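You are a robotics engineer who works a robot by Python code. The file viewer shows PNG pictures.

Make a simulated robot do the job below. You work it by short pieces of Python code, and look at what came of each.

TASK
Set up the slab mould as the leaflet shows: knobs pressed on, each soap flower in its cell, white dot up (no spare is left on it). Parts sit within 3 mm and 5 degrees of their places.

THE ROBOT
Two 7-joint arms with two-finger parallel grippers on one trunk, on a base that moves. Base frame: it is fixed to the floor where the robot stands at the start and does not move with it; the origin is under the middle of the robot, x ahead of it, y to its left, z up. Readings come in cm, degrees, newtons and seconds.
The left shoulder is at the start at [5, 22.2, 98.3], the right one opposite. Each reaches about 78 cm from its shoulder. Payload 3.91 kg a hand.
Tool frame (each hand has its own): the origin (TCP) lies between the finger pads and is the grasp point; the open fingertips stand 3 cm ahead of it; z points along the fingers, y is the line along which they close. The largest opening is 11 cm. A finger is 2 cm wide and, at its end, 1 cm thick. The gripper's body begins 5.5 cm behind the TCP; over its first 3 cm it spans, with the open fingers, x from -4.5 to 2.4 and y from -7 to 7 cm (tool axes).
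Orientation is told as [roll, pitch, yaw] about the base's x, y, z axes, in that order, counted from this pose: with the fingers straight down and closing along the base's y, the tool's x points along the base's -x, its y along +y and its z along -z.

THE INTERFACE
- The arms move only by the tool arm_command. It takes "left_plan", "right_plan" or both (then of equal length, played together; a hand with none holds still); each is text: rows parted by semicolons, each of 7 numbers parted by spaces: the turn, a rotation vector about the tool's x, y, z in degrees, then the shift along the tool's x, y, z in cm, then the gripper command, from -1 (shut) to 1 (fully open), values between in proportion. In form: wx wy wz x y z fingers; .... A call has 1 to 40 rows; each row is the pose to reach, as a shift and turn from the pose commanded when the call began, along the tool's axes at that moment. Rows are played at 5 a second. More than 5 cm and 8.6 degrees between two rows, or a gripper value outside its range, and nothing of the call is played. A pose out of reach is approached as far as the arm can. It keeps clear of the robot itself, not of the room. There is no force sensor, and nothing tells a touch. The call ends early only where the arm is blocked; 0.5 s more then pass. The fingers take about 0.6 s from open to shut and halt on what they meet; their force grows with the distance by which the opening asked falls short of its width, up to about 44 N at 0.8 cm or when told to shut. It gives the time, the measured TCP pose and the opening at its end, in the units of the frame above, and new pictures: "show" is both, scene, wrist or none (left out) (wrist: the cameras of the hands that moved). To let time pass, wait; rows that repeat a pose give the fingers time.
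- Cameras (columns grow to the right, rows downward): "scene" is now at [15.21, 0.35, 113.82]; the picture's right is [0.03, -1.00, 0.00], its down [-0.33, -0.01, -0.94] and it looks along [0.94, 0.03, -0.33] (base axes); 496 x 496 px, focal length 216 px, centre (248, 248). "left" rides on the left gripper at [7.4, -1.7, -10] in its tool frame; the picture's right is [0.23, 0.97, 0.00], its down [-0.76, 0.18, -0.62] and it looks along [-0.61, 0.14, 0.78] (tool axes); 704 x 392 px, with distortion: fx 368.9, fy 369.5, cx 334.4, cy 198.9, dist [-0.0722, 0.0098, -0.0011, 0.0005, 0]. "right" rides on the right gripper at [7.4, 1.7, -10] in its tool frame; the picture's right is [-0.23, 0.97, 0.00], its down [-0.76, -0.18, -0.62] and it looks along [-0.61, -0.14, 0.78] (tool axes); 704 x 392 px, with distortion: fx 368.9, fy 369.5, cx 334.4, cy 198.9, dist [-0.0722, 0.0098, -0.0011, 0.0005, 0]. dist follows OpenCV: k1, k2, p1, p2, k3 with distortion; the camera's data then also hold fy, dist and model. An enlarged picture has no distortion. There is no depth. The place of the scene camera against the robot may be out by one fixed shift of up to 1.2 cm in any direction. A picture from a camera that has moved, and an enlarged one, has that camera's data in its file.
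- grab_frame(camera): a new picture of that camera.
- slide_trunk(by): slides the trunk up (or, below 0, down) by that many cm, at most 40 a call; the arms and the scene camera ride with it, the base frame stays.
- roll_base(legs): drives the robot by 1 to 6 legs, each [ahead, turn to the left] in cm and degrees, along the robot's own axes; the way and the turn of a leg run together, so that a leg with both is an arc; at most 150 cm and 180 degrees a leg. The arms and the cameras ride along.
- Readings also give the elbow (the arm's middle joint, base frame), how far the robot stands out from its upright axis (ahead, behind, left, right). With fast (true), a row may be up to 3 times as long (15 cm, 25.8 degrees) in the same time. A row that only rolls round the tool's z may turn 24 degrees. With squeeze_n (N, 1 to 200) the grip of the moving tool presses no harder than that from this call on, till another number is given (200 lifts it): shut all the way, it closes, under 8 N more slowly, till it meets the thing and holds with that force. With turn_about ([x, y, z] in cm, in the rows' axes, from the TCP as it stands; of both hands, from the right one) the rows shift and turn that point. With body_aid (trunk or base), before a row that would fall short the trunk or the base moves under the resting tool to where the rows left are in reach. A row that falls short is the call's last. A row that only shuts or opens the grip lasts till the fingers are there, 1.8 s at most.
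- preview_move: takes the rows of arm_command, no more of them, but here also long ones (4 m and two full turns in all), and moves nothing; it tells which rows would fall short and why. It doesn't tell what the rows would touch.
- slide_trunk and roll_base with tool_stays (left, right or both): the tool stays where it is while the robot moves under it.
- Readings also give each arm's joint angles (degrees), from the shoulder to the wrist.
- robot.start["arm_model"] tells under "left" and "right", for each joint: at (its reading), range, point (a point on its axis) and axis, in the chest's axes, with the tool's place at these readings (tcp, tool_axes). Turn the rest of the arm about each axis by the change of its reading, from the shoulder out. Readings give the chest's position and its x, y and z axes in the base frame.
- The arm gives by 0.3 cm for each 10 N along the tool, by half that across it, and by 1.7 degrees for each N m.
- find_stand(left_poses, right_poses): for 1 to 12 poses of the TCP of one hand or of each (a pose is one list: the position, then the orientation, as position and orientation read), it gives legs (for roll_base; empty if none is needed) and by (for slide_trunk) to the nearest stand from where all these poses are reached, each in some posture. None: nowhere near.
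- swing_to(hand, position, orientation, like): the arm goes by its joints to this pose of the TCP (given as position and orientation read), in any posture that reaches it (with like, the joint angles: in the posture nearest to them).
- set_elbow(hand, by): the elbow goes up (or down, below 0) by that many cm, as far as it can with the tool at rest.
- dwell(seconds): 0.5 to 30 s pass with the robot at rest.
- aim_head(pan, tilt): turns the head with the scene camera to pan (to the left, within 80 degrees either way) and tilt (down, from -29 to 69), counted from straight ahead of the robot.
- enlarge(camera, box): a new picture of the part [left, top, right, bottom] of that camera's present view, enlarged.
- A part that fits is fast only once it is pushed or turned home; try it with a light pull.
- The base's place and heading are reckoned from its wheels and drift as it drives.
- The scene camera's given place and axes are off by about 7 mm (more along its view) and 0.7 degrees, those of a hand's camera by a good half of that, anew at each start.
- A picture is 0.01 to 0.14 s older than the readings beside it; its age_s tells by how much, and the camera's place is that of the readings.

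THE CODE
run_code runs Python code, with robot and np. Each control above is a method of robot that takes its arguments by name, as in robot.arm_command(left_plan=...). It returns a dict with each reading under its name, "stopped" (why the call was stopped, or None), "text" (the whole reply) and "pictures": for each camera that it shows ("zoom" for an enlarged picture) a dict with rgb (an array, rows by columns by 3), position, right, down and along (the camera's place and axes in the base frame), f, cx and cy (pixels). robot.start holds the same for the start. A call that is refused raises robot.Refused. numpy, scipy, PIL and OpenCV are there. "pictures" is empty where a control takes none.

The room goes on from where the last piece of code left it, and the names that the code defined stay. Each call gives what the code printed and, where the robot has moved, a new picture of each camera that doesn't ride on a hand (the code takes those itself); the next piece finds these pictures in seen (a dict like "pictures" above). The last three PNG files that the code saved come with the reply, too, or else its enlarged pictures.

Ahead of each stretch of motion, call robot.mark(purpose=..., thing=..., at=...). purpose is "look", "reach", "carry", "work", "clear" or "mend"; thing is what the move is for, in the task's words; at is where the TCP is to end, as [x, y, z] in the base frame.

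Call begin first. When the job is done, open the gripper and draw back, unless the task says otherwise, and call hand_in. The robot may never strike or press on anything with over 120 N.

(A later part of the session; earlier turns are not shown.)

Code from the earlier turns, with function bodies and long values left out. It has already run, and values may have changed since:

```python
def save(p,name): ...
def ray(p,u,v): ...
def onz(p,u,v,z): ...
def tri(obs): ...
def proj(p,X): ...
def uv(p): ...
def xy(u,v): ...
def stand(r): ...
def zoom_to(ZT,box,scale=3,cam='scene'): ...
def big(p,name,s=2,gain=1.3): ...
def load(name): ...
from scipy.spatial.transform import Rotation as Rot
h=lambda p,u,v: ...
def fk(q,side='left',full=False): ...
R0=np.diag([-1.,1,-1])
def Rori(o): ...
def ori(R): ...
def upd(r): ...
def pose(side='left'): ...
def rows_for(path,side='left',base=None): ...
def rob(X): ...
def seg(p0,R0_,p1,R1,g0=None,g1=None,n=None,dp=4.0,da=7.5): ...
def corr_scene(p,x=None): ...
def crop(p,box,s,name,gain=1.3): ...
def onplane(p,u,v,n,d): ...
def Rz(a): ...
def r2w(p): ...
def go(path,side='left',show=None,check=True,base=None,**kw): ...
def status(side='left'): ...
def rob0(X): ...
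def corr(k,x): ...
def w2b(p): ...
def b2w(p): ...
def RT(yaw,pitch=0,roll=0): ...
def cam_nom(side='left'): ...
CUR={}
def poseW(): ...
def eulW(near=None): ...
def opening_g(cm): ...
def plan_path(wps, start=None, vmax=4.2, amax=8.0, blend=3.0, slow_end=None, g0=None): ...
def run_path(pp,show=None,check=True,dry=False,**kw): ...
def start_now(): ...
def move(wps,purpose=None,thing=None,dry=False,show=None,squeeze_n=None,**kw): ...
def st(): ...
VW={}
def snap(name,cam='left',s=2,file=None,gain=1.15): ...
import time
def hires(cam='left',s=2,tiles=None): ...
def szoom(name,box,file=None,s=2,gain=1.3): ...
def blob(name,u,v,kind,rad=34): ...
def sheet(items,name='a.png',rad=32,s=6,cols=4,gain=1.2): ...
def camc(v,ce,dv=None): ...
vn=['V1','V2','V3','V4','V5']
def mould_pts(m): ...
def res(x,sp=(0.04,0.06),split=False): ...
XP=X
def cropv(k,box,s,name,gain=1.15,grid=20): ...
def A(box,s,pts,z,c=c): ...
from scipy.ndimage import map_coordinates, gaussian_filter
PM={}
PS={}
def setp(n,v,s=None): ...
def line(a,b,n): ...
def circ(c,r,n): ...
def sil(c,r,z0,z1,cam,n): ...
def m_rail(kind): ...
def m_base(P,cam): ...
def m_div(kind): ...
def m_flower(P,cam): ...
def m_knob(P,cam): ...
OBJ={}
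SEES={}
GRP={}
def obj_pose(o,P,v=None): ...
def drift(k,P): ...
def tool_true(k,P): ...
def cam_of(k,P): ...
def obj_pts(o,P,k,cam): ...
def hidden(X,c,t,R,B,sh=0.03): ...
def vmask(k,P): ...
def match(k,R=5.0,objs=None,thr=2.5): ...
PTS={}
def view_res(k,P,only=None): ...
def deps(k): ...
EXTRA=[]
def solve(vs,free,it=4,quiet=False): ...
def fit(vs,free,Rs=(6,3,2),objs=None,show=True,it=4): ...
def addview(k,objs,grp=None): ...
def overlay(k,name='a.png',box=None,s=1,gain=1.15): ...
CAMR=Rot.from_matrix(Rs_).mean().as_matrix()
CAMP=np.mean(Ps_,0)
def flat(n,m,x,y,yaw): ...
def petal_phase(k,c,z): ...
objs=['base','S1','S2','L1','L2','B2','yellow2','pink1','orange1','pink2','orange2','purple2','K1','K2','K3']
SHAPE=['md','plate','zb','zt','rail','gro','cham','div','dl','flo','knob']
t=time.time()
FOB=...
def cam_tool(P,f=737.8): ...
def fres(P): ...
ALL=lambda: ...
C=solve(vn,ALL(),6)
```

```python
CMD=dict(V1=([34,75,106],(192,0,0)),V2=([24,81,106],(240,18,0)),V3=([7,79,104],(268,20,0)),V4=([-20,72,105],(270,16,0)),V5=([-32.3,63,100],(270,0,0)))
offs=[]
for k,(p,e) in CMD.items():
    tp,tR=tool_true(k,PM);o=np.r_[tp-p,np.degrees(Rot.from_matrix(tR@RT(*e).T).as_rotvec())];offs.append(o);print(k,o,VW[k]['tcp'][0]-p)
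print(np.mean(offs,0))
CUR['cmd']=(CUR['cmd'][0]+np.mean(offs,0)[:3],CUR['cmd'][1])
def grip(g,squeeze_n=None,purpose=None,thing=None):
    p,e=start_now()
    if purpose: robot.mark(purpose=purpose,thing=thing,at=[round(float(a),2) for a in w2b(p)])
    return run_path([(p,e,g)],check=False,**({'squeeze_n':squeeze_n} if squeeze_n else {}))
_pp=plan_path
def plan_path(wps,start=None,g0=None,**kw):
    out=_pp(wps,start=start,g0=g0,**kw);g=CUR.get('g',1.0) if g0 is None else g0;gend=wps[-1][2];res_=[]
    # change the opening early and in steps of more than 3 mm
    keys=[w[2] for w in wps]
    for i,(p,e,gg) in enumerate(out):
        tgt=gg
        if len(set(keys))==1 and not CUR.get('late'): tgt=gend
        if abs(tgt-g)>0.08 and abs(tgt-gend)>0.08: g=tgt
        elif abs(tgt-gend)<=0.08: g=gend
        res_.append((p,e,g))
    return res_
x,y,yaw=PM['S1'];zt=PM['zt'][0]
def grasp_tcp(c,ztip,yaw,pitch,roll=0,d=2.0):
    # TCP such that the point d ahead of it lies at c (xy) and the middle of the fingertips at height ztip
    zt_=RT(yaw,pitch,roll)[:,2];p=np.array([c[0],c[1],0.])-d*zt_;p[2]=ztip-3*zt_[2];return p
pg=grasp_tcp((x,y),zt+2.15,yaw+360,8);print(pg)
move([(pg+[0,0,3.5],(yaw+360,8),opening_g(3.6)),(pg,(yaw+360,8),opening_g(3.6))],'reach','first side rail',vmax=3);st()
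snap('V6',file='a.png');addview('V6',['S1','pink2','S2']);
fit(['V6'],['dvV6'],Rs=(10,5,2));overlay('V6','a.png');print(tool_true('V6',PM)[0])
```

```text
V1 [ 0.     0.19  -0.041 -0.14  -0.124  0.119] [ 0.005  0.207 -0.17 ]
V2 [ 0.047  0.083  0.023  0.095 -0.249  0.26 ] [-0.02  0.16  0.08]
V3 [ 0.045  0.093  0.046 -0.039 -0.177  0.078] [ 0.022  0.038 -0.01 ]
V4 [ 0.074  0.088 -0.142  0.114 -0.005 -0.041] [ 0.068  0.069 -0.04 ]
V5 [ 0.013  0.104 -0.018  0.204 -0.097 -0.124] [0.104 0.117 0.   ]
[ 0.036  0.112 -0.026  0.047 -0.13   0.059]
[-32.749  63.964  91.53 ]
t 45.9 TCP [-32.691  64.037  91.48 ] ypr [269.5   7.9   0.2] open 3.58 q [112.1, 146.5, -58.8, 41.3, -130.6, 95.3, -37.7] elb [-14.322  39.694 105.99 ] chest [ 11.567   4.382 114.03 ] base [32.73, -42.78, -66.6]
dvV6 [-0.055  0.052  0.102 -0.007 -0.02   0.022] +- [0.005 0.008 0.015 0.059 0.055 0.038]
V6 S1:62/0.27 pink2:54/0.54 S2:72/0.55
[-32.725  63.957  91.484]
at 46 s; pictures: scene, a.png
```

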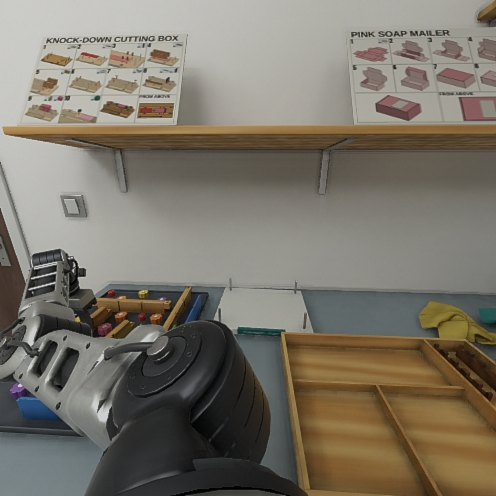

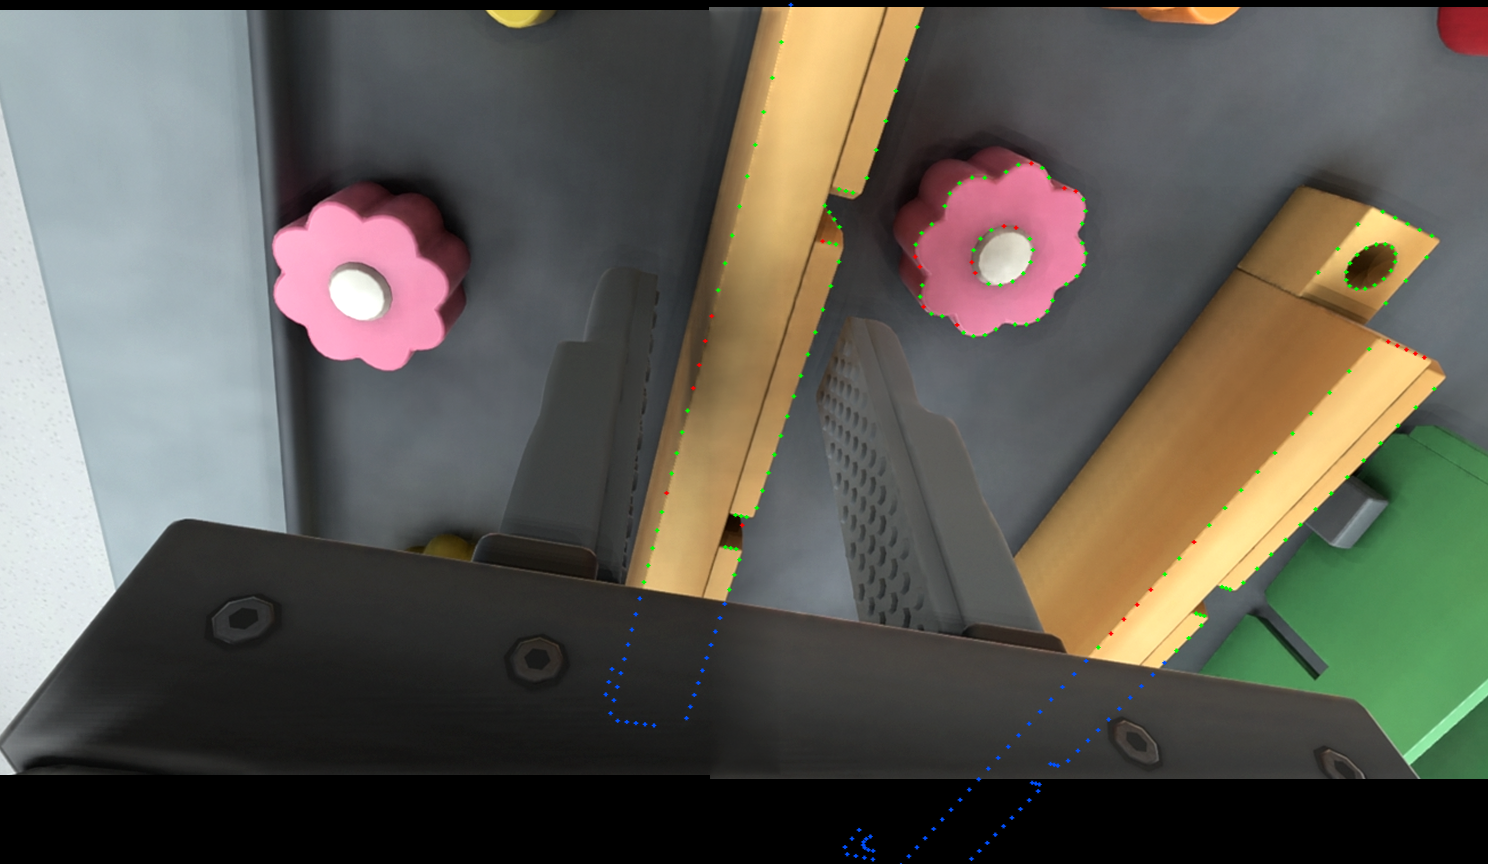

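```python
def to_hand(o,k,new):
    t,R=obj_pose(o,PM,k);tp,tR=tool_true(k,PM);tR=tR@R0
    OBJ[new]=(OBJ[o][0],'hand',None);p=np.r_[tR.T@(t-tp),Rot.from_matrix(tR.T@R).as_euler('xyz',degrees=True)];p[1]=0
    setp(new,p,[.15,.1,.12,.4,.6,.4]);print(new,p)
def tcp_for(o,t,R,near):
    p=PM[o];Rh=Rot.from_euler('xyz',p[3:6],degrees=True).as_matrix();tR=R@Rh.T;e=Rot.from_matrix(tR).as_euler('xyz',degrees=True)[::-1].copy()
    e[0]+=360*np.round((near-e[0])/360);return np.array(t)-tR@p[:3],e
def M(x,y,z=0,P=None):
    P=P or PM;b=P['base'];return Rz(b[2])@np.array([x,y,z])+[b[0],b[1],P['zb'][0]]
to_hand('S1','V6','hS1')
grip(-1,squeeze_n=20,purpose='reach',thing='first side rail');st()
a,b=PM['md'];th=PM['base'][2]
pt,et=tcp_for('hS1',M(-a,0,6.3),Rz(th-90),270);print(pt,et)
p0,e0=start_now()
move([(p0+[0,0,8.3],e0,-1),(pt,et,-1)],'carry','left side rail',blend=2.5);st()
snap('V7');addview('V7',['hS1','base','L2','B2'])
fit(['V7'],['dvV7','hS1'],Rs=(10,5,2));overlay('V7','a.png');print(tool_true('V7',PM)[0],obj_pose('hS1',PM,'V7')[0],M(-a,0,6.3))
szoom('SB1',[200,255,283,338],'b.png');
```

```text
hS1 [ 0.427  0.    -5.065 -0.092 -8.025 -0.233]
t 47.3 TCP [-32.685  63.853  91.47 ] ypr [269.5   8.    0.2] open 1.74 q [112.1, 146.7, -58.9, 41.5, -130.5, 95.3, -37.6] elb [-14.202  39.58  106.1  ] chest [ 11.565   4.372 114.03 ] base [32.73, -42.78, -66.6]
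[ 5.78  80.454 99.499] [268.088   8.025   0.126]
t 50.4 TCP [ 5.664 80.287 99.5  ] ypr [268.1   7.8   0.2] open 1.73 q [105.5, 115.7, -84.2, 66.4, -107.5, 98.0, 23.5] elb [ -4.883  51.961 111.27 ] chest [ 11.573   4.462 114.06 ] base [32.73, -42.78, -66.6]
dvV7 [0.069 0.035 0.03  0.047 0.056 0.   ] +- [0.013 0.013 0.013 0.056 0.031 0.025]
hS1 [ 0.48   0.    -5.359 -0.135 -8.504 -0.297] +- [0.032 0.028 0.031 0.363 0.319 0.104]
V7 hS1:37/0.57 base:59/0.35 L2:85/0.28 B2:59/0.21
[ 5.849 80.415 99.501] [ 5.873 80.659 94.126] [ 5.801 80.738 94.424]
at 50 s; pictures: scene, a.png, b.png
```

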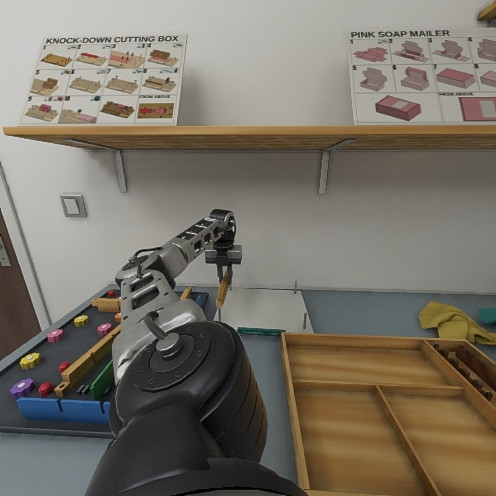

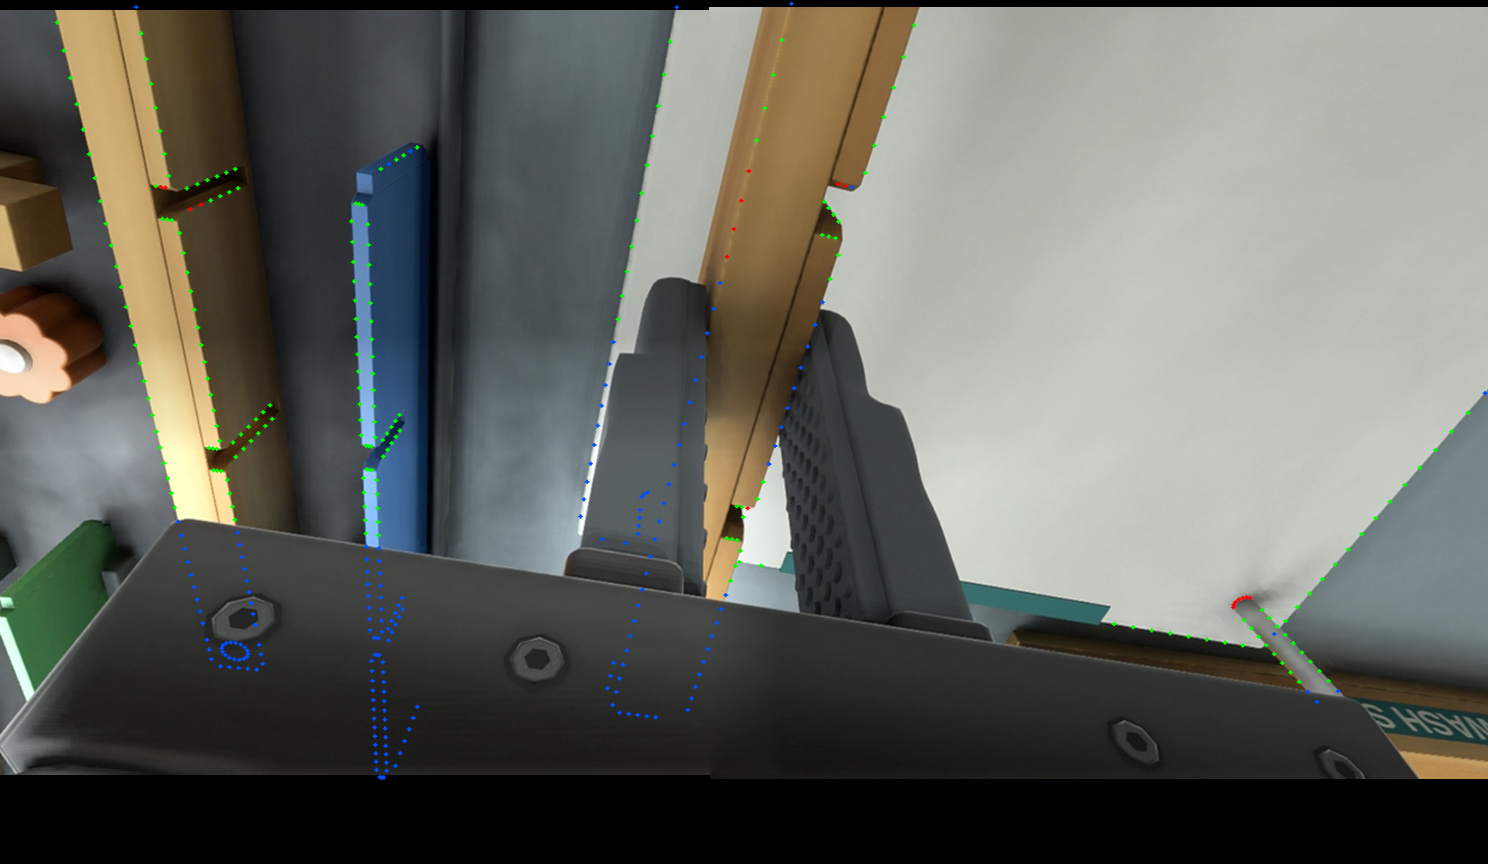

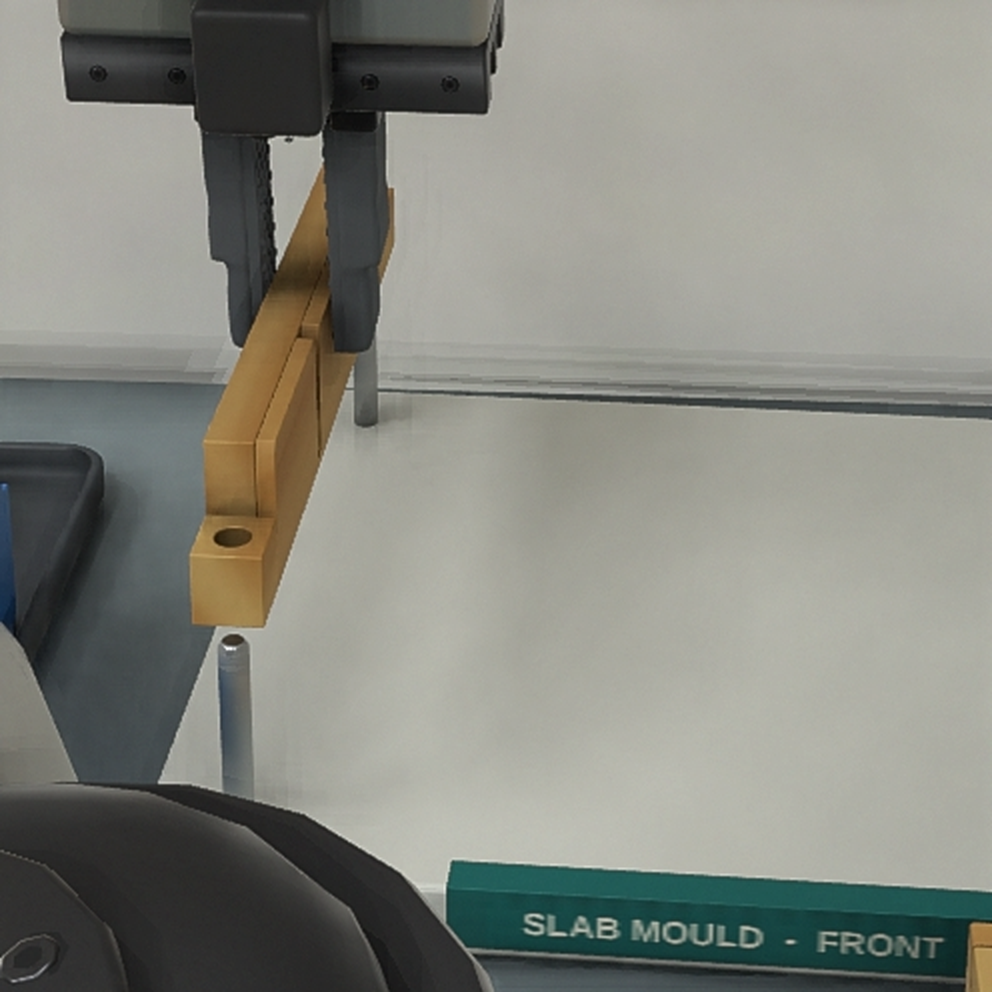

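```python
_tool_true=tool_true
LINK={}
def tool_true(k,P): return _tool_true(LINK.get(k,k),P)
_deps=deps
def deps(k):
    d=_deps(k)
    if k in LINK: d|={'dv'+LINK[k]}
    return d
def addscene(k,objs,link=None,grp=None):
    SEES[k]=list(objs);GRP[k]=grp;setp('dv'+k,np.zeros(6),[.06]*3+[.07]*3)
    if link: LINK[k]=link
addscene('SA1',['base']);addscene('SA2',['base']);addscene('SB1',['base','hS1'],'V7')
big(VW['SA1'],'a.png');big(VW['SA2'],'b.png')
for k in('SA1','SA2','SB1'):
    print(k,VW[k]['position'],VW[k]['along'],proj(cam_of(k,PM),[M(i*a,j*b,5.2) for i,j in((-1,-1),(1,-1),(-1,1),(1,1))])*2)
```

```text
SA1 [ 15.035  16.464 129.93 ] [-0.041  0.951 -0.307] [[ 214.203  576.546]
 [1263.158  626.186]
 [ 337.149  202.417]
 [1134.482  231.106]]
SA2 [ 15.035  16.464 129.93 ] [-0.041  0.951 -0.307] [[-263.997  576.546]
 [ 784.958  626.186]
 [-141.051  202.417]
 [ 656.282  231.106]]
SB1 [ 15.027  16.476 129.95 ] [-0.041  0.951 -0.307] [[ 273.95   661.218]
 [1322.937  710.992]
 [ 396.863  286.865]
 [1194.215  315.649]]
at 50 s; pictures: a.png, b.png
```

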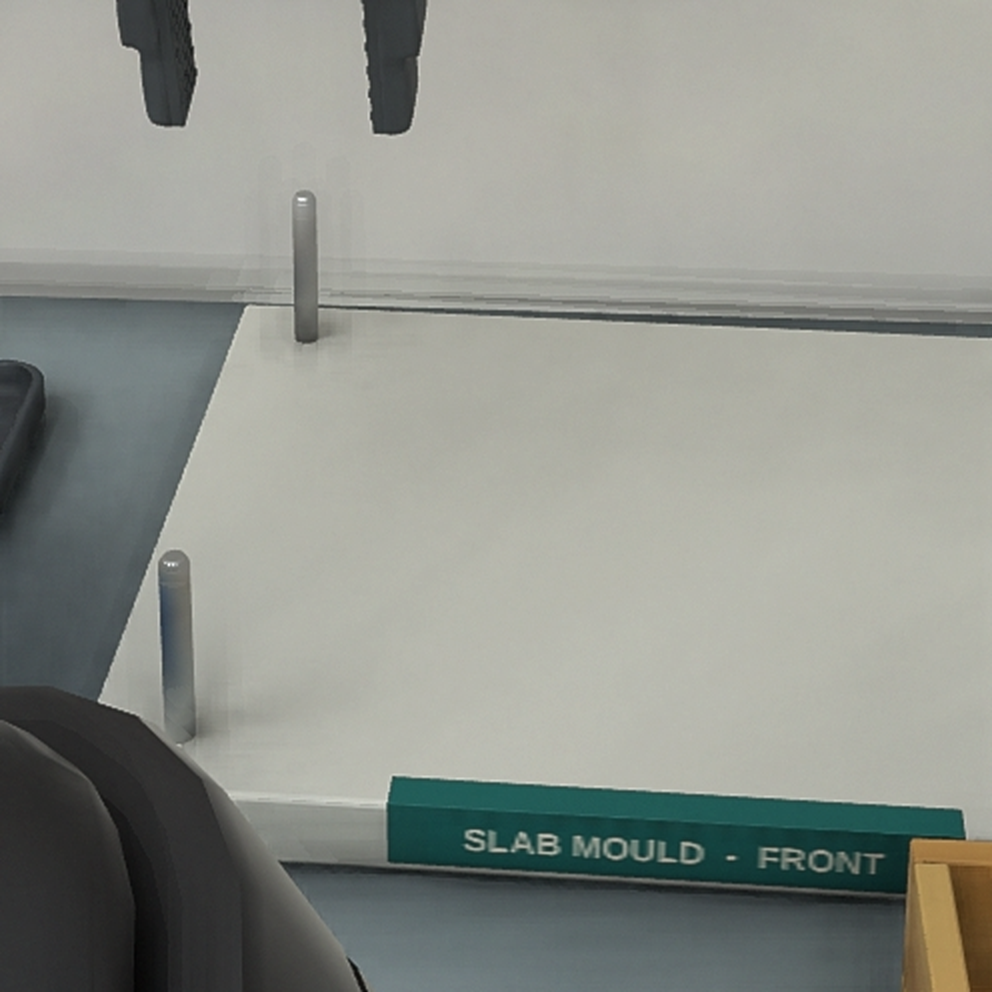

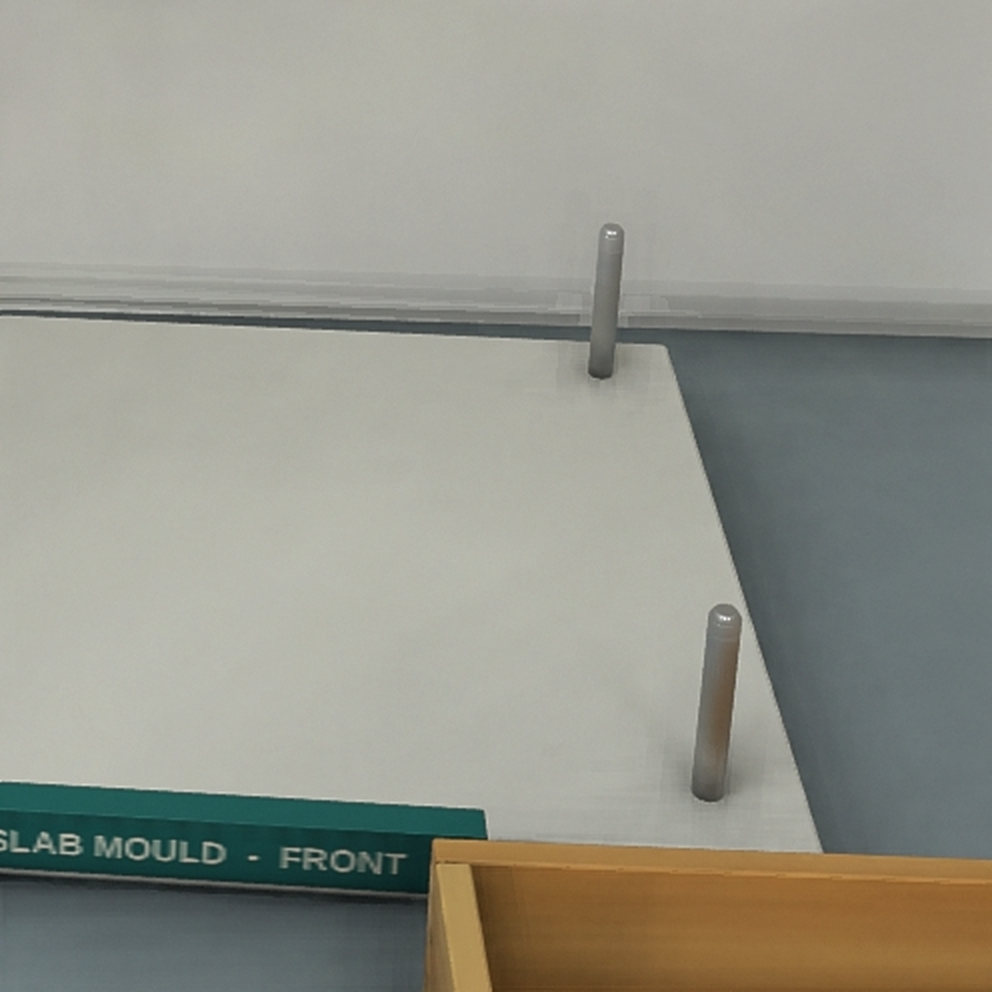

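```python
pin=lambda i,j,top:(lambda P:[i*P['md'][0],j*P['md'][1],P['plate'][3]*top])
PTS['SA1']=[('base',pin(-1,-1,1),173/2,555/2,1.5),('base',pin(-1,1,1),304.5/2,194/2,1.5),('base',pin(-1,1,0),306/2,338/2,1.5)]
PTS['SA2']=[('base',pin(1,-1,1),725.5/2,610/2,1.5),('base',pin(1,-1,0),708.5/2,793/2,1.5),('base',pin(1,1,1),612/2,227/2,1.5),('base',pin(1,1,0),600/2,373/2,1.5)]
PTS['SB1']=[('base',pin(-1,-1,1),233/2,640/2,1.0)]
VW['SA1']['mask']=[np.array([(0,680),(70,685),(150,715),(240,795),(380,992),(0,992)])/2,np.array([(900,835),(992,835),(992,992),(900,992)])/2]
VW['SA2']['mask']=[np.array([(425,835),(992,850),(992,992),(425,992)])/2]
VW['SB1']['mask']=[np.array([(0,600),(80,778),(200,780),(330,820),(500,992),(0,992)])/2]
solve(['SA1','SA2','SB1'],['cs'],8);print(PM['cs'])
VS=vn+['V6','V7','SA1','SA2','SB1']
SEES['V6'].append('pink1')
FREE=lambda vs,ob:['ce','cs','fing']+SHAPE+ob+['dv'+k for k in vs]
C=fit(VS,FREE(VS,objs+['hS1']),Rs=(4,2),show=False)
for n in['ce','cs','fing','md','plate','zb','zt','base','hS1','rail','gro']+['dv'+k for k in VS]:print(n,PM[n],C[n])
def holes_vs_pins(o,k,pins,hs):
    t,R=obj_pose(o,PM,k);out=[]
    for s in(-1,1):
        hpt=t+R@[s*hs,0,0 if OBJ[o][0]=='S' else PM['rail'][1]/2];q=min(pins,key=lambda q:np.linalg.norm(q[:2]-hpt[:2]));print('hole-pin',hpt-q,'pin',q)
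    print('pose',t,Rot.from_matrix(R).as_euler('xyz',degrees=True))
a,b=PM['md'];hp=PM['plate'][3]
holes_vs_pins('hS1','V7',[M(-a,-b,hp),M(-a,b,hp)],b)
overlay('SB1','a.png',s=2);overlay('V7',None);
```

```text
[ 0.766  0.423 -1.021  0.231  0.204 -0.403]
ce [-0.68  -0.095  0.006 -0.104  0.021 -0.203] [0.016 0.057 0.074 0.053 0.044 0.045]
cs [ 0.802  0.284 -1.205  0.25   0.167 -0.369] [0.109 0.169 0.172 0.1   0.085 0.081]
fing [ 2.829 -0.012  0.974  0.104] [0.087 0.035 0.008 0.017]
md [12.546 10.306] [0.014 0.013]
plate [14.963 12.47   0.389  5.231] [0.017 0.017 0.004 0.027]
zb [88.263] [0.089]
zt [86.523] [0.088]
base [18.321 80.242 -2.152] [0.035 0.045 0.058]
hS1 [ 0.426 -0.013 -5.179 -0.092 -8.155 -0.19 ] [0.044 0.025 0.084 0.31  0.219 0.089]
rail [1.795 4.043 0.5   0.456 0.274 0.896 1.018] [0.005 0.023 0.001 0.004 0.007 0.008 0.013]
gro [3.204 3.951] [0.007 0.008]
dvV1 [-0.083  0.012 -0.044 -0.009  0.026 -0.014] [0.047 0.042 0.038 0.06  0.066 0.058]
dvV2 [ 0.077 -0.036  0.059 -0.047  0.014  0.047] [0.039 0.038 0.035 0.062 0.062 0.051]
dvV3 [ 0.001  0.028 -0.042  0.03  -0.017  0.038] [0.032 0.032 0.027 0.058 0.048 0.037]
dvV4 [-0.03  -0.009 -0.017  0.016 -0.009 -0.067] [0.032 0.031 0.027 0.058 0.05  0.037]
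dvV5 [ 0.043 -0.019 -0.035 -0.022 -0.035 -0.004] [0.037 0.037 0.032 0.059 0.048 0.042]
dvV6 [-0.033  0.038  0.081 -0.014  0.014  0.02 ] [0.037 0.034 0.029 0.063 0.048 0.044]
dvV7 [0.057 0.016 0.01  0.045 0.024 0.002] [0.03  0.029 0.027 0.059 0.044 0.04 ]
dvSA1 [-0.001 -0.004  0.     0.006 -0.011  0.005] [0.053 0.058 0.056 0.05  0.061 0.052]
dvSA2 [-0.008 -0.005  0.003  0.007  0.003  0.003] [0.056 0.058 0.056 0.05  0.064 0.053]
dvSB1 [ 0.012  0.004 -0.002 -0.01   0.004 -0.006] [0.053 0.057 0.055 0.049 0.061 0.053]
hole-pin [ 0.042 -0.042  0.719] pin [ 6.17  91.012 93.495]
hole-pin [ 0.092 -0.044  0.875] pin [ 5.397 70.415 93.495]
pose [ 5.85  80.67  94.292] [  0.073  -0.433 -92.011]
SB1 base:63/0.12 hS1:73/0.25
V7 hS1:38/0.35 base:59/0.38 L2:85/0.24 B2:59/0.13
at 50 s; pictures: a.png
```

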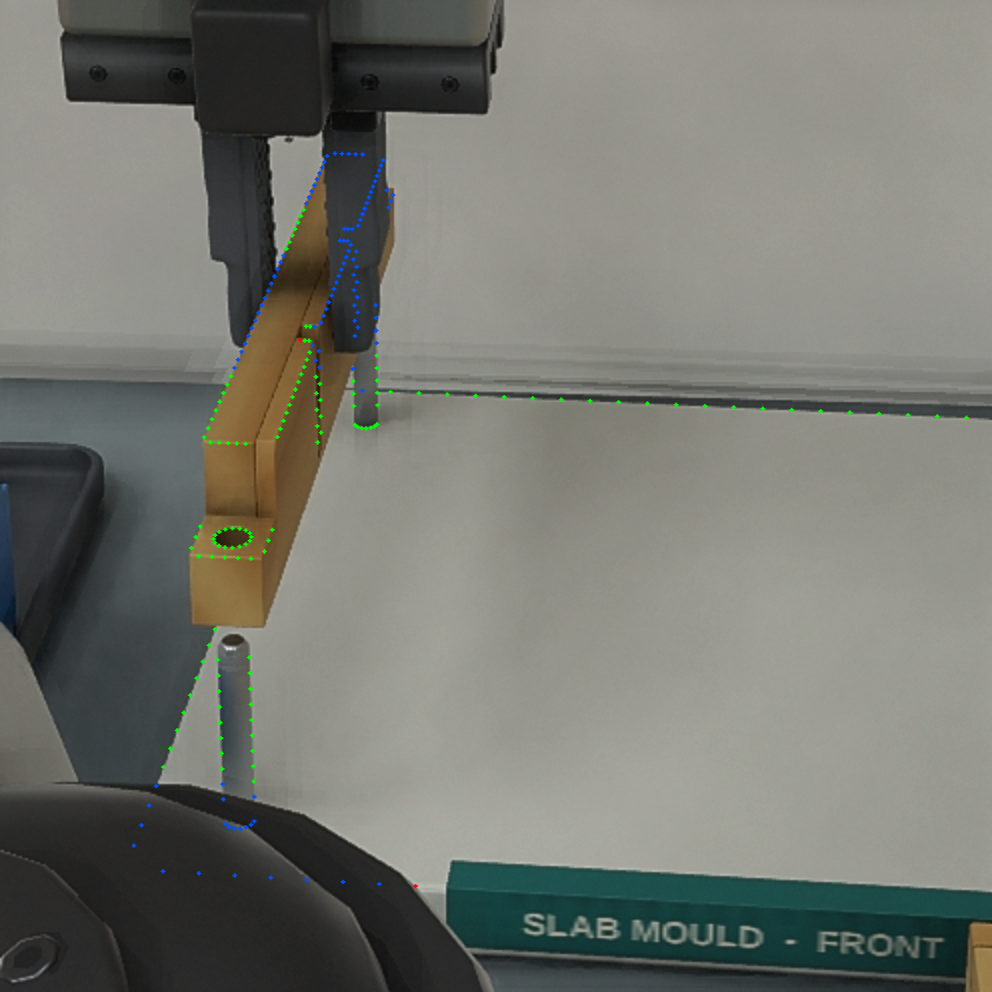

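```python
def aim(o,k,t,R):
    # commanded pose that brings held object o (as seen in view k) to pose t,R
    tc,Rc=obj_pose(o,PM,k);p0,e0=VW[k]['cmd'];dR=R@Rc.T;tp,tR=tool_true(k,PM)
    pn=np.array(t)+dR@(tp-tc);Rn=dR@RT(*e0);e=ori(Rn)[::-1].copy();e[0]+=360*np.round((e0[0]-e[0])/360)
    return p0+(pn-tp),e
_snap=snap
def snap(name,cam='left',s=2,file=None,gain=1.15):
    v=_snap(name,cam,s,file,gain);p,e=start_now();v['cmd']=(np.array(p),np.array(e));return v
VW['V7']['cmd']=start_now()
th=PM['base'][2]
p1,e1=aim('hS1','V7',M(-a,0,5.6),Rz(th-90));p2,_=aim('hS1','V7',M(-a,0,3.0),Rz(th-90));print(p1,e1)
move([(p1,e1,-1),(p2,e1,-1)],'carry','left side rail',vmax=0.8,blend=0.1);st()
szoom('SB2',[200,255,283,338],'b.png');
```

```text
[ 5.718 80.458 99.068] [267.937   8.457   0.054]
t 52.0 TCP [ 5.68  80.478 96.56 ] ypr [268.2   8.3   0.3] open 1.73 q [106.5, 117.5, -90.4, 67.7, -105.8, 92.5, 24.4] elb [ -5.362  51.483 110.57 ] chest [ 11.582   4.46  114.06 ] base [32.73, -42.78, -66.6]
at 52 s; pictures: scene, b.png
```

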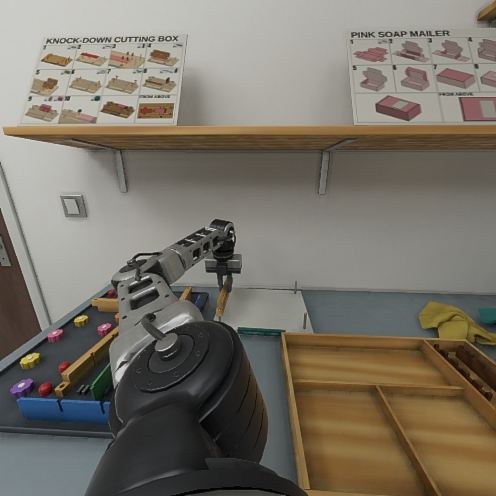

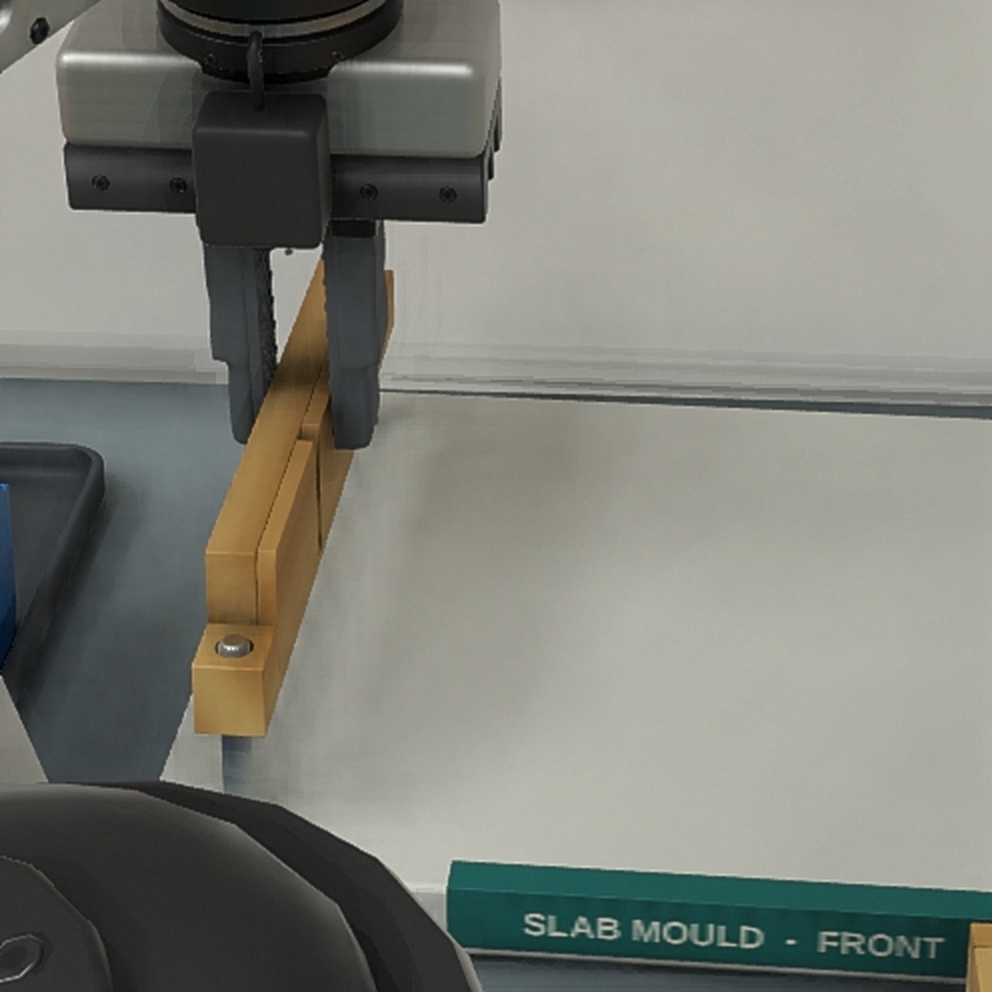

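```python
p3,_=aim('hS1','V7',M(-a,0,-0.03),Rz(th-90))
move([(p3,e1,-1)],'carry','left side rail',vmax=1.5);st()
grip(opening_g(3.6),purpose='clear',thing='left side rail')
x,y,yaw=PM['S2'];zt=PM['zt'][0];g36=opening_g(3.6)
yw=yaw+540
pg=grasp_tcp((x,y),zt+2.1,yw,5);print(pg,yw)
p0,e0=start_now()
print(move([(p0+[0,0,7],e0,g36),(pg+[0,0,9],(yw,5),g36),(pg,(yw,5),g36)],dry=True))
szoom('SB3',[200,255,283,338],'b.png');
```

```text
t 53.2 TCP [ 5.806 80.443 93.52 ] ypr [268.2   8.2   0.3] open 1.73 q [109.3, 118.3, -96.9, 67.4, -105.5, 88.3, 24.7] elb [ -5.707  51.172 110.02 ] chest [ 11.59    4.449 114.07 ] base [32.73, -42.78, -66.6]
[-22.464  58.285  91.611] 441.36439319639686
(26, 'every row is in reach')
at 54 s; pictures: scene, b.png
```

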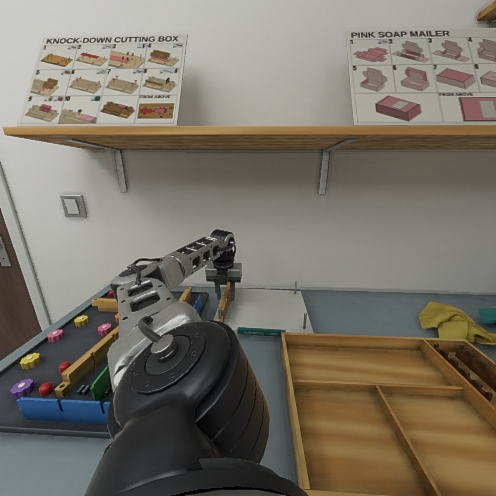

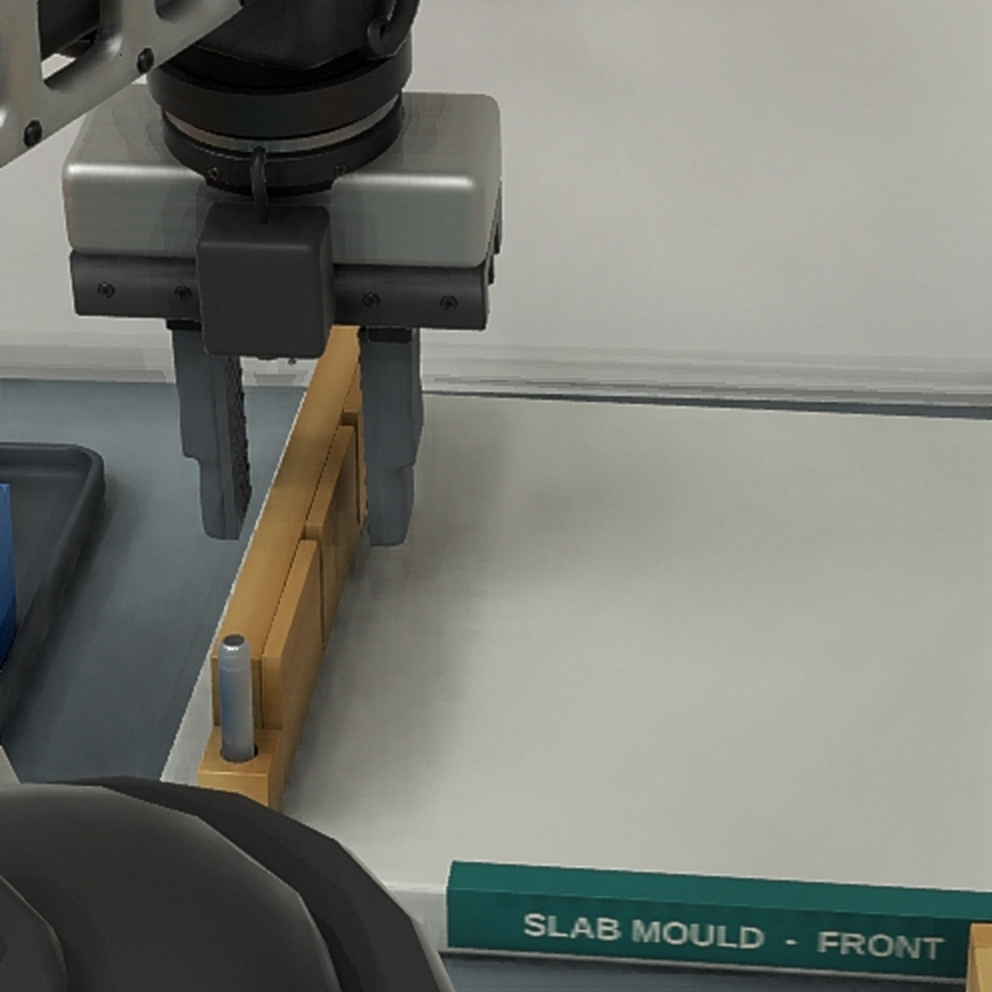

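```python
OBJ['RL']=('S','flat','zb');setp('RL',np.r_[M(-a,0)[:2],th-90])
robot.mark(purpose='reach',thing='second side rail',at=[round(float(v),2) for v in w2b(pg)])
move([(p0+[0,0,7],e0,g36),([-8,71,104],(355,5),g36)]);st();snap('V8')
move([(pg+[0,0,9],(yw,5),g36)]);st();snap('V9')
addview('V8',['base','RL','B2','L2']);addview('V9',['S2','L1','L2','B2','pink1','pink2','orange1','orange2','yellow2','K3'])
fit(['V8','V9'],['dvV8','dvV9','RL'],Rs=(14,7,3));overlay('V8','a.png');overlay('V9','b.png');
```

```text
t 57.0 TCP [ -7.933  70.919 104.   ] ypr [354.9   5.1   0.2] open 3.63 q [85.9, 138.1, -74.5, 78.5, -94.7, 104.0, 102.0] elb [-13.296  43.438 116.36 ] chest [ 11.565   4.372 114.5  ] base [32.73, -42.78, -66.6]
t 62.3 TCP [-22.311  58.179 100.65 ] ypr [441.6   4.9  -0.1] open 3.63 q [13.9, 132.6, -142.8, 80.3, 24.0, 61.4, 109.4] elb [  0.744  48.179 132.31 ] chest [ 11.555   4.476 114.38 ] base [32.73, -42.78, -66.6]
dvV8 [-0.03   0.017  0.049  0.041 -0.093  0.063] +- [0.015 0.016 0.02  0.05  0.061 0.029]
dvV9 [-0.056 -0.046 -0.077 -0.026  0.199 -0.272] +- [0.009 0.011 0.009 0.047 0.025 0.02 ]
RL [  5.769  80.735 -91.933] +- [0.02  0.02  0.112]
V8 base:41/0.70 RL:80/0.18 B2:91/0.27 L2:151/0.24
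V9 S2:100/0.18 L2:51/0.14 B2:54/0.16 pink1:54/0.35 pink2:4/0.17 orange1:48/0.19 yellow2:45/0.28 K3:14/0.74
at 62 s; pictures: scene, a.png, b.png
```

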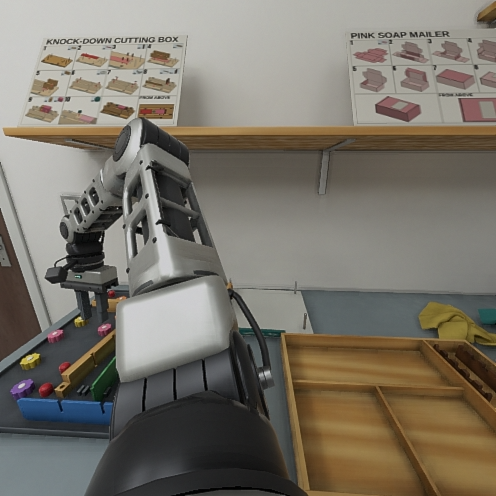

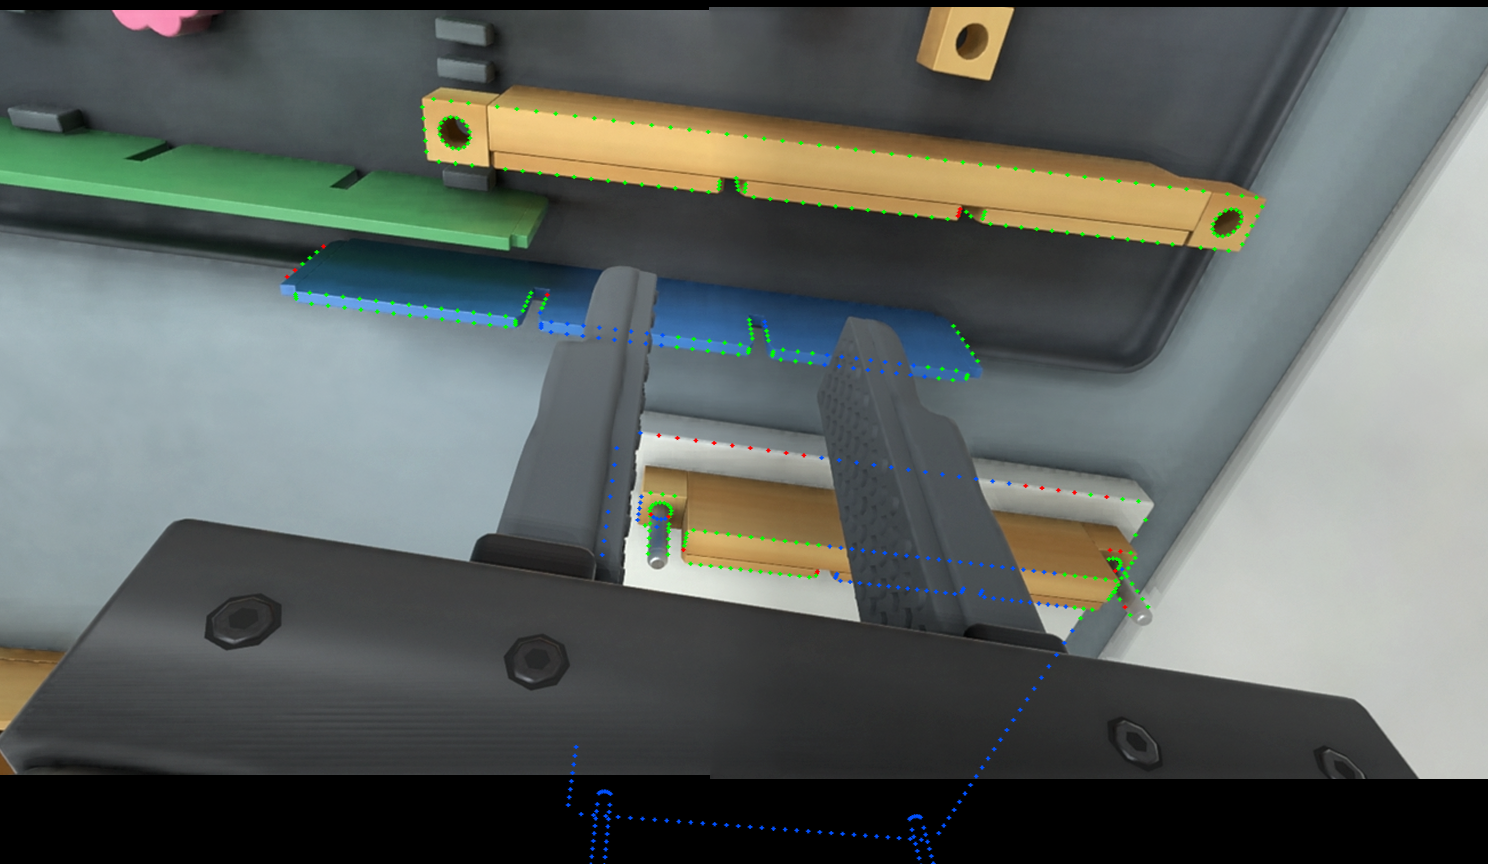

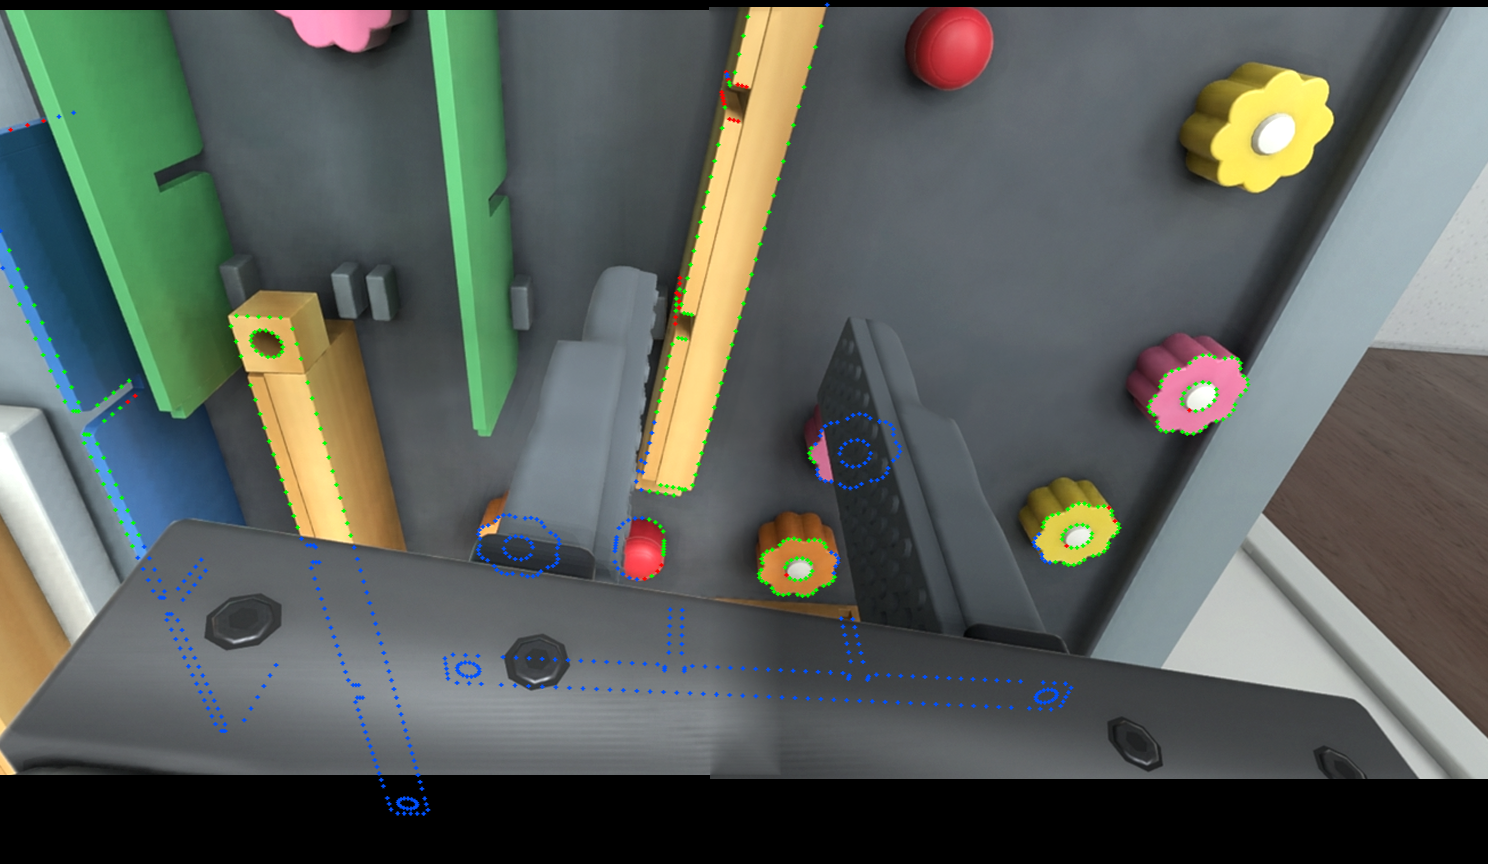

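```python
c9=cam_of('V9',PM);c8=cam_of('V8',PM);c5=cam_of('V5',PM);zt=PM['zt'][0];Hd=PM['div'][1]
e1_=onz(c9,483,430,zt+Hd);f1_=onz(c9,436,15,zt+Hd);e2_=onz(c9,177,412,zt+Hd);f2_=onz(c9,15,15,zt+Hd);print(e1_,f1_,e2_,f2_)
for n,e_,f_ in(('G1',e1_,f1_),('G2',e2_,f2_)):
    d=(e_-f_)/np.linalg.norm(e_-f_);c_=e_-d*9.15;flat(n,'G',c_[0],c_[1],np.degrees(np.arctan2(d[1],d[0])))
X=onz(c9,1274,134,zt+1.92);flat('yellow1','F',X[0],X[1],petal_phase('V9',X,zt+1.82))
SEES['V9']+=['G1','G2','yellow1','K2'];SEES['V5']+=['G1','G2'];SEES['V8']+=['G2'];SEES['V4']+=['G1']
objs+=['G1','G2','yellow1'];VS+=['V8','V9']
fit(['V9','V5','V8','V4'],['G1','G2','yellow1','dl'],Rs=(8,4),objs=['G1','G2','yellow1','K2'],show=False)
C=fit(VS,FREE(VS,objs+['hS1','RL']),Rs=(3,2),show=False,it=3)
for n in['ce','fing','md','plate','zb','zt','base','RL','S2','G1','G2','dl','div','gro']+['dv'+k for k in VS]:print(n,PM[n],C[n])
overlay('V9',None);overlay('V5',None)
x,y,yaw=PM['S2'];zt=PM['zt'][0];yw=yaw+540
pg=grasp_tcp((x,y),zt+2.0,yw,5)
print(tool_true('V9',PM)[0]-VW['V9']['cmd'][0],tool_true('V8',PM)[0]-VW['V8']['cmd'][0])
move([(pg,(yw,5),g36)],'reach','second side rail',vmax=3);st()
snap('V10');addview('V10',['S2','G1','L2','pink1','yellow1']);fit(['V10'],['dvV10'],Rs=(8,4,2));overlay('V10','a.png');print(tool_true('V10',PM)[0]-pg)
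```

```text
[-15.328  64.558  91.77 ] [-15.259  53.356  91.77 ] [-6.235 64.527 91.77 ] [-5.938 54.099 91.77 ]
ce [-0.682 -0.128  0.023 -0.144  0.04  -0.176] [0.014 0.05  0.072 0.04  0.036 0.041]
fing [ 2.85  -0.001  0.974  0.102] [0.083 0.029 0.008 0.016]
md [12.547 10.3  ] [0.013 0.011]
plate [14.965 12.464  0.388  5.238] [0.016 0.016 0.004 0.026]
zb [88.245] [0.087]
zt [86.535] [0.087]
base [18.326 80.246 -2.165] [0.032 0.034 0.053]
RL [  5.811  80.767 -91.908] [0.035 0.037 0.119]
S2 [-22.465  58.131 -98.549] [0.028 0.029 0.07 ]
G1 [-15.249  55.276  89.841] [0.027 0.031 0.091]
G2 [-5.952 55.244 89.743] [0.027 0.029 0.082]
dl [11.408  9.283  0.614] [0.051 0.051 0.05 ]
div [0.395 5.221 0.274] [0.004 0.018 0.006]
gro [3.199 3.947] [0.006 0.006]
dvV1 [-0.085  0.021 -0.041  0.004  0.024 -0.013] [0.043 0.04  0.035 0.059 0.065 0.058]
dvV2 [ 0.071 -0.039  0.066 -0.035  0.024  0.071] [0.038 0.038 0.032 0.061 0.062 0.049]
dvV3 [ 0.002  0.025 -0.046  0.044 -0.006  0.055] [0.028 0.031 0.024 0.056 0.043 0.033]
dvV4 [-0.014 -0.011 -0.011  0.036  0.027 -0.047] [0.027 0.029 0.023 0.055 0.045 0.032]
dvV5 [ 0.053 -0.01  -0.03  -0.033 -0.04   0.03 ] [0.033 0.034 0.025 0.051 0.041 0.035]
dvV6 [-0.015  0.039  0.089 -0.009  0.024  0.044] [0.033 0.032 0.025 0.062 0.046 0.04 ]
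dvV7 [0.065 0.012 0.007 0.055 0.049 0.009] [0.027 0.028 0.025 0.059 0.041 0.037]
dvSA1 [ 0.001 -0.005 -0.001  0.006 -0.015  0.004] [0.053 0.058 0.056 0.05  0.06  0.052]
dvSA2 [-0.016 -0.006 -0.001  0.008  0.013 -0.004] [0.056 0.058 0.056 0.05  0.064 0.053]
dvSB1 [ 0.017  0.007  0.004 -0.012 -0.004  0.001] [0.053 0.057 0.055 0.049 0.06  0.053]
dvV8 [ 0.001  0.035  0.058 -0.009 -0.076  0.087] [0.033 0.03  0.026 0.05  0.061 0.037]
dvV9 [-0.035 -0.033 -0.075 -0.007  0.145 -0.218] [0.03  0.042 0.024 0.052 0.045 0.035]
V9 S2:96/0.16 L2:51/0.09 B2:54/0.15 pink1:54/0.34 pink2:4/0.07 orange1:48/0.21 yellow2:45/0.24 K3:14/0.45 G1:61/0.07 G2:62/0.22 yellow1:54/0.19 K2:21/0.44
V5 S1:82/0.10 S2:102/0.24 L2:29/0.17 pink1:54/0.33 pink2:51/0.39 purple2:54/0.12 K2:30/0.28 K1:30/0.19 G1:68/0.27 G2:70/0.19
[ 0.177 -0.027 -0.075] [ 0.099 -0.059  0.01 ]
t 63.7 TCP [-22.302  58.228  91.59 ] ypr [441.4   4.9  -0.1] open 3.63 q [24.7, 125.1, -146.8, 80.6, 25.4, 50.2, 109.4] elb [ -1.771  49.926 128.14 ] chest [ 11.605   4.313 114.21 ] base [32.73, -42.78, -66.6]
dvV10 [-0.134 -0.062 -0.051 -0.094 -0.107  0.004] +- [0.003 0.005 0.004 0.043 0.016 0.018]
V10 S2:80/0.45 G1:46/0.27 L2:27/0.30 pink1:53/0.47 yellow1:3/0.54
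[ 0.095 -0.074 -0.042]
at 64 s; pictures: scene, a.png
```

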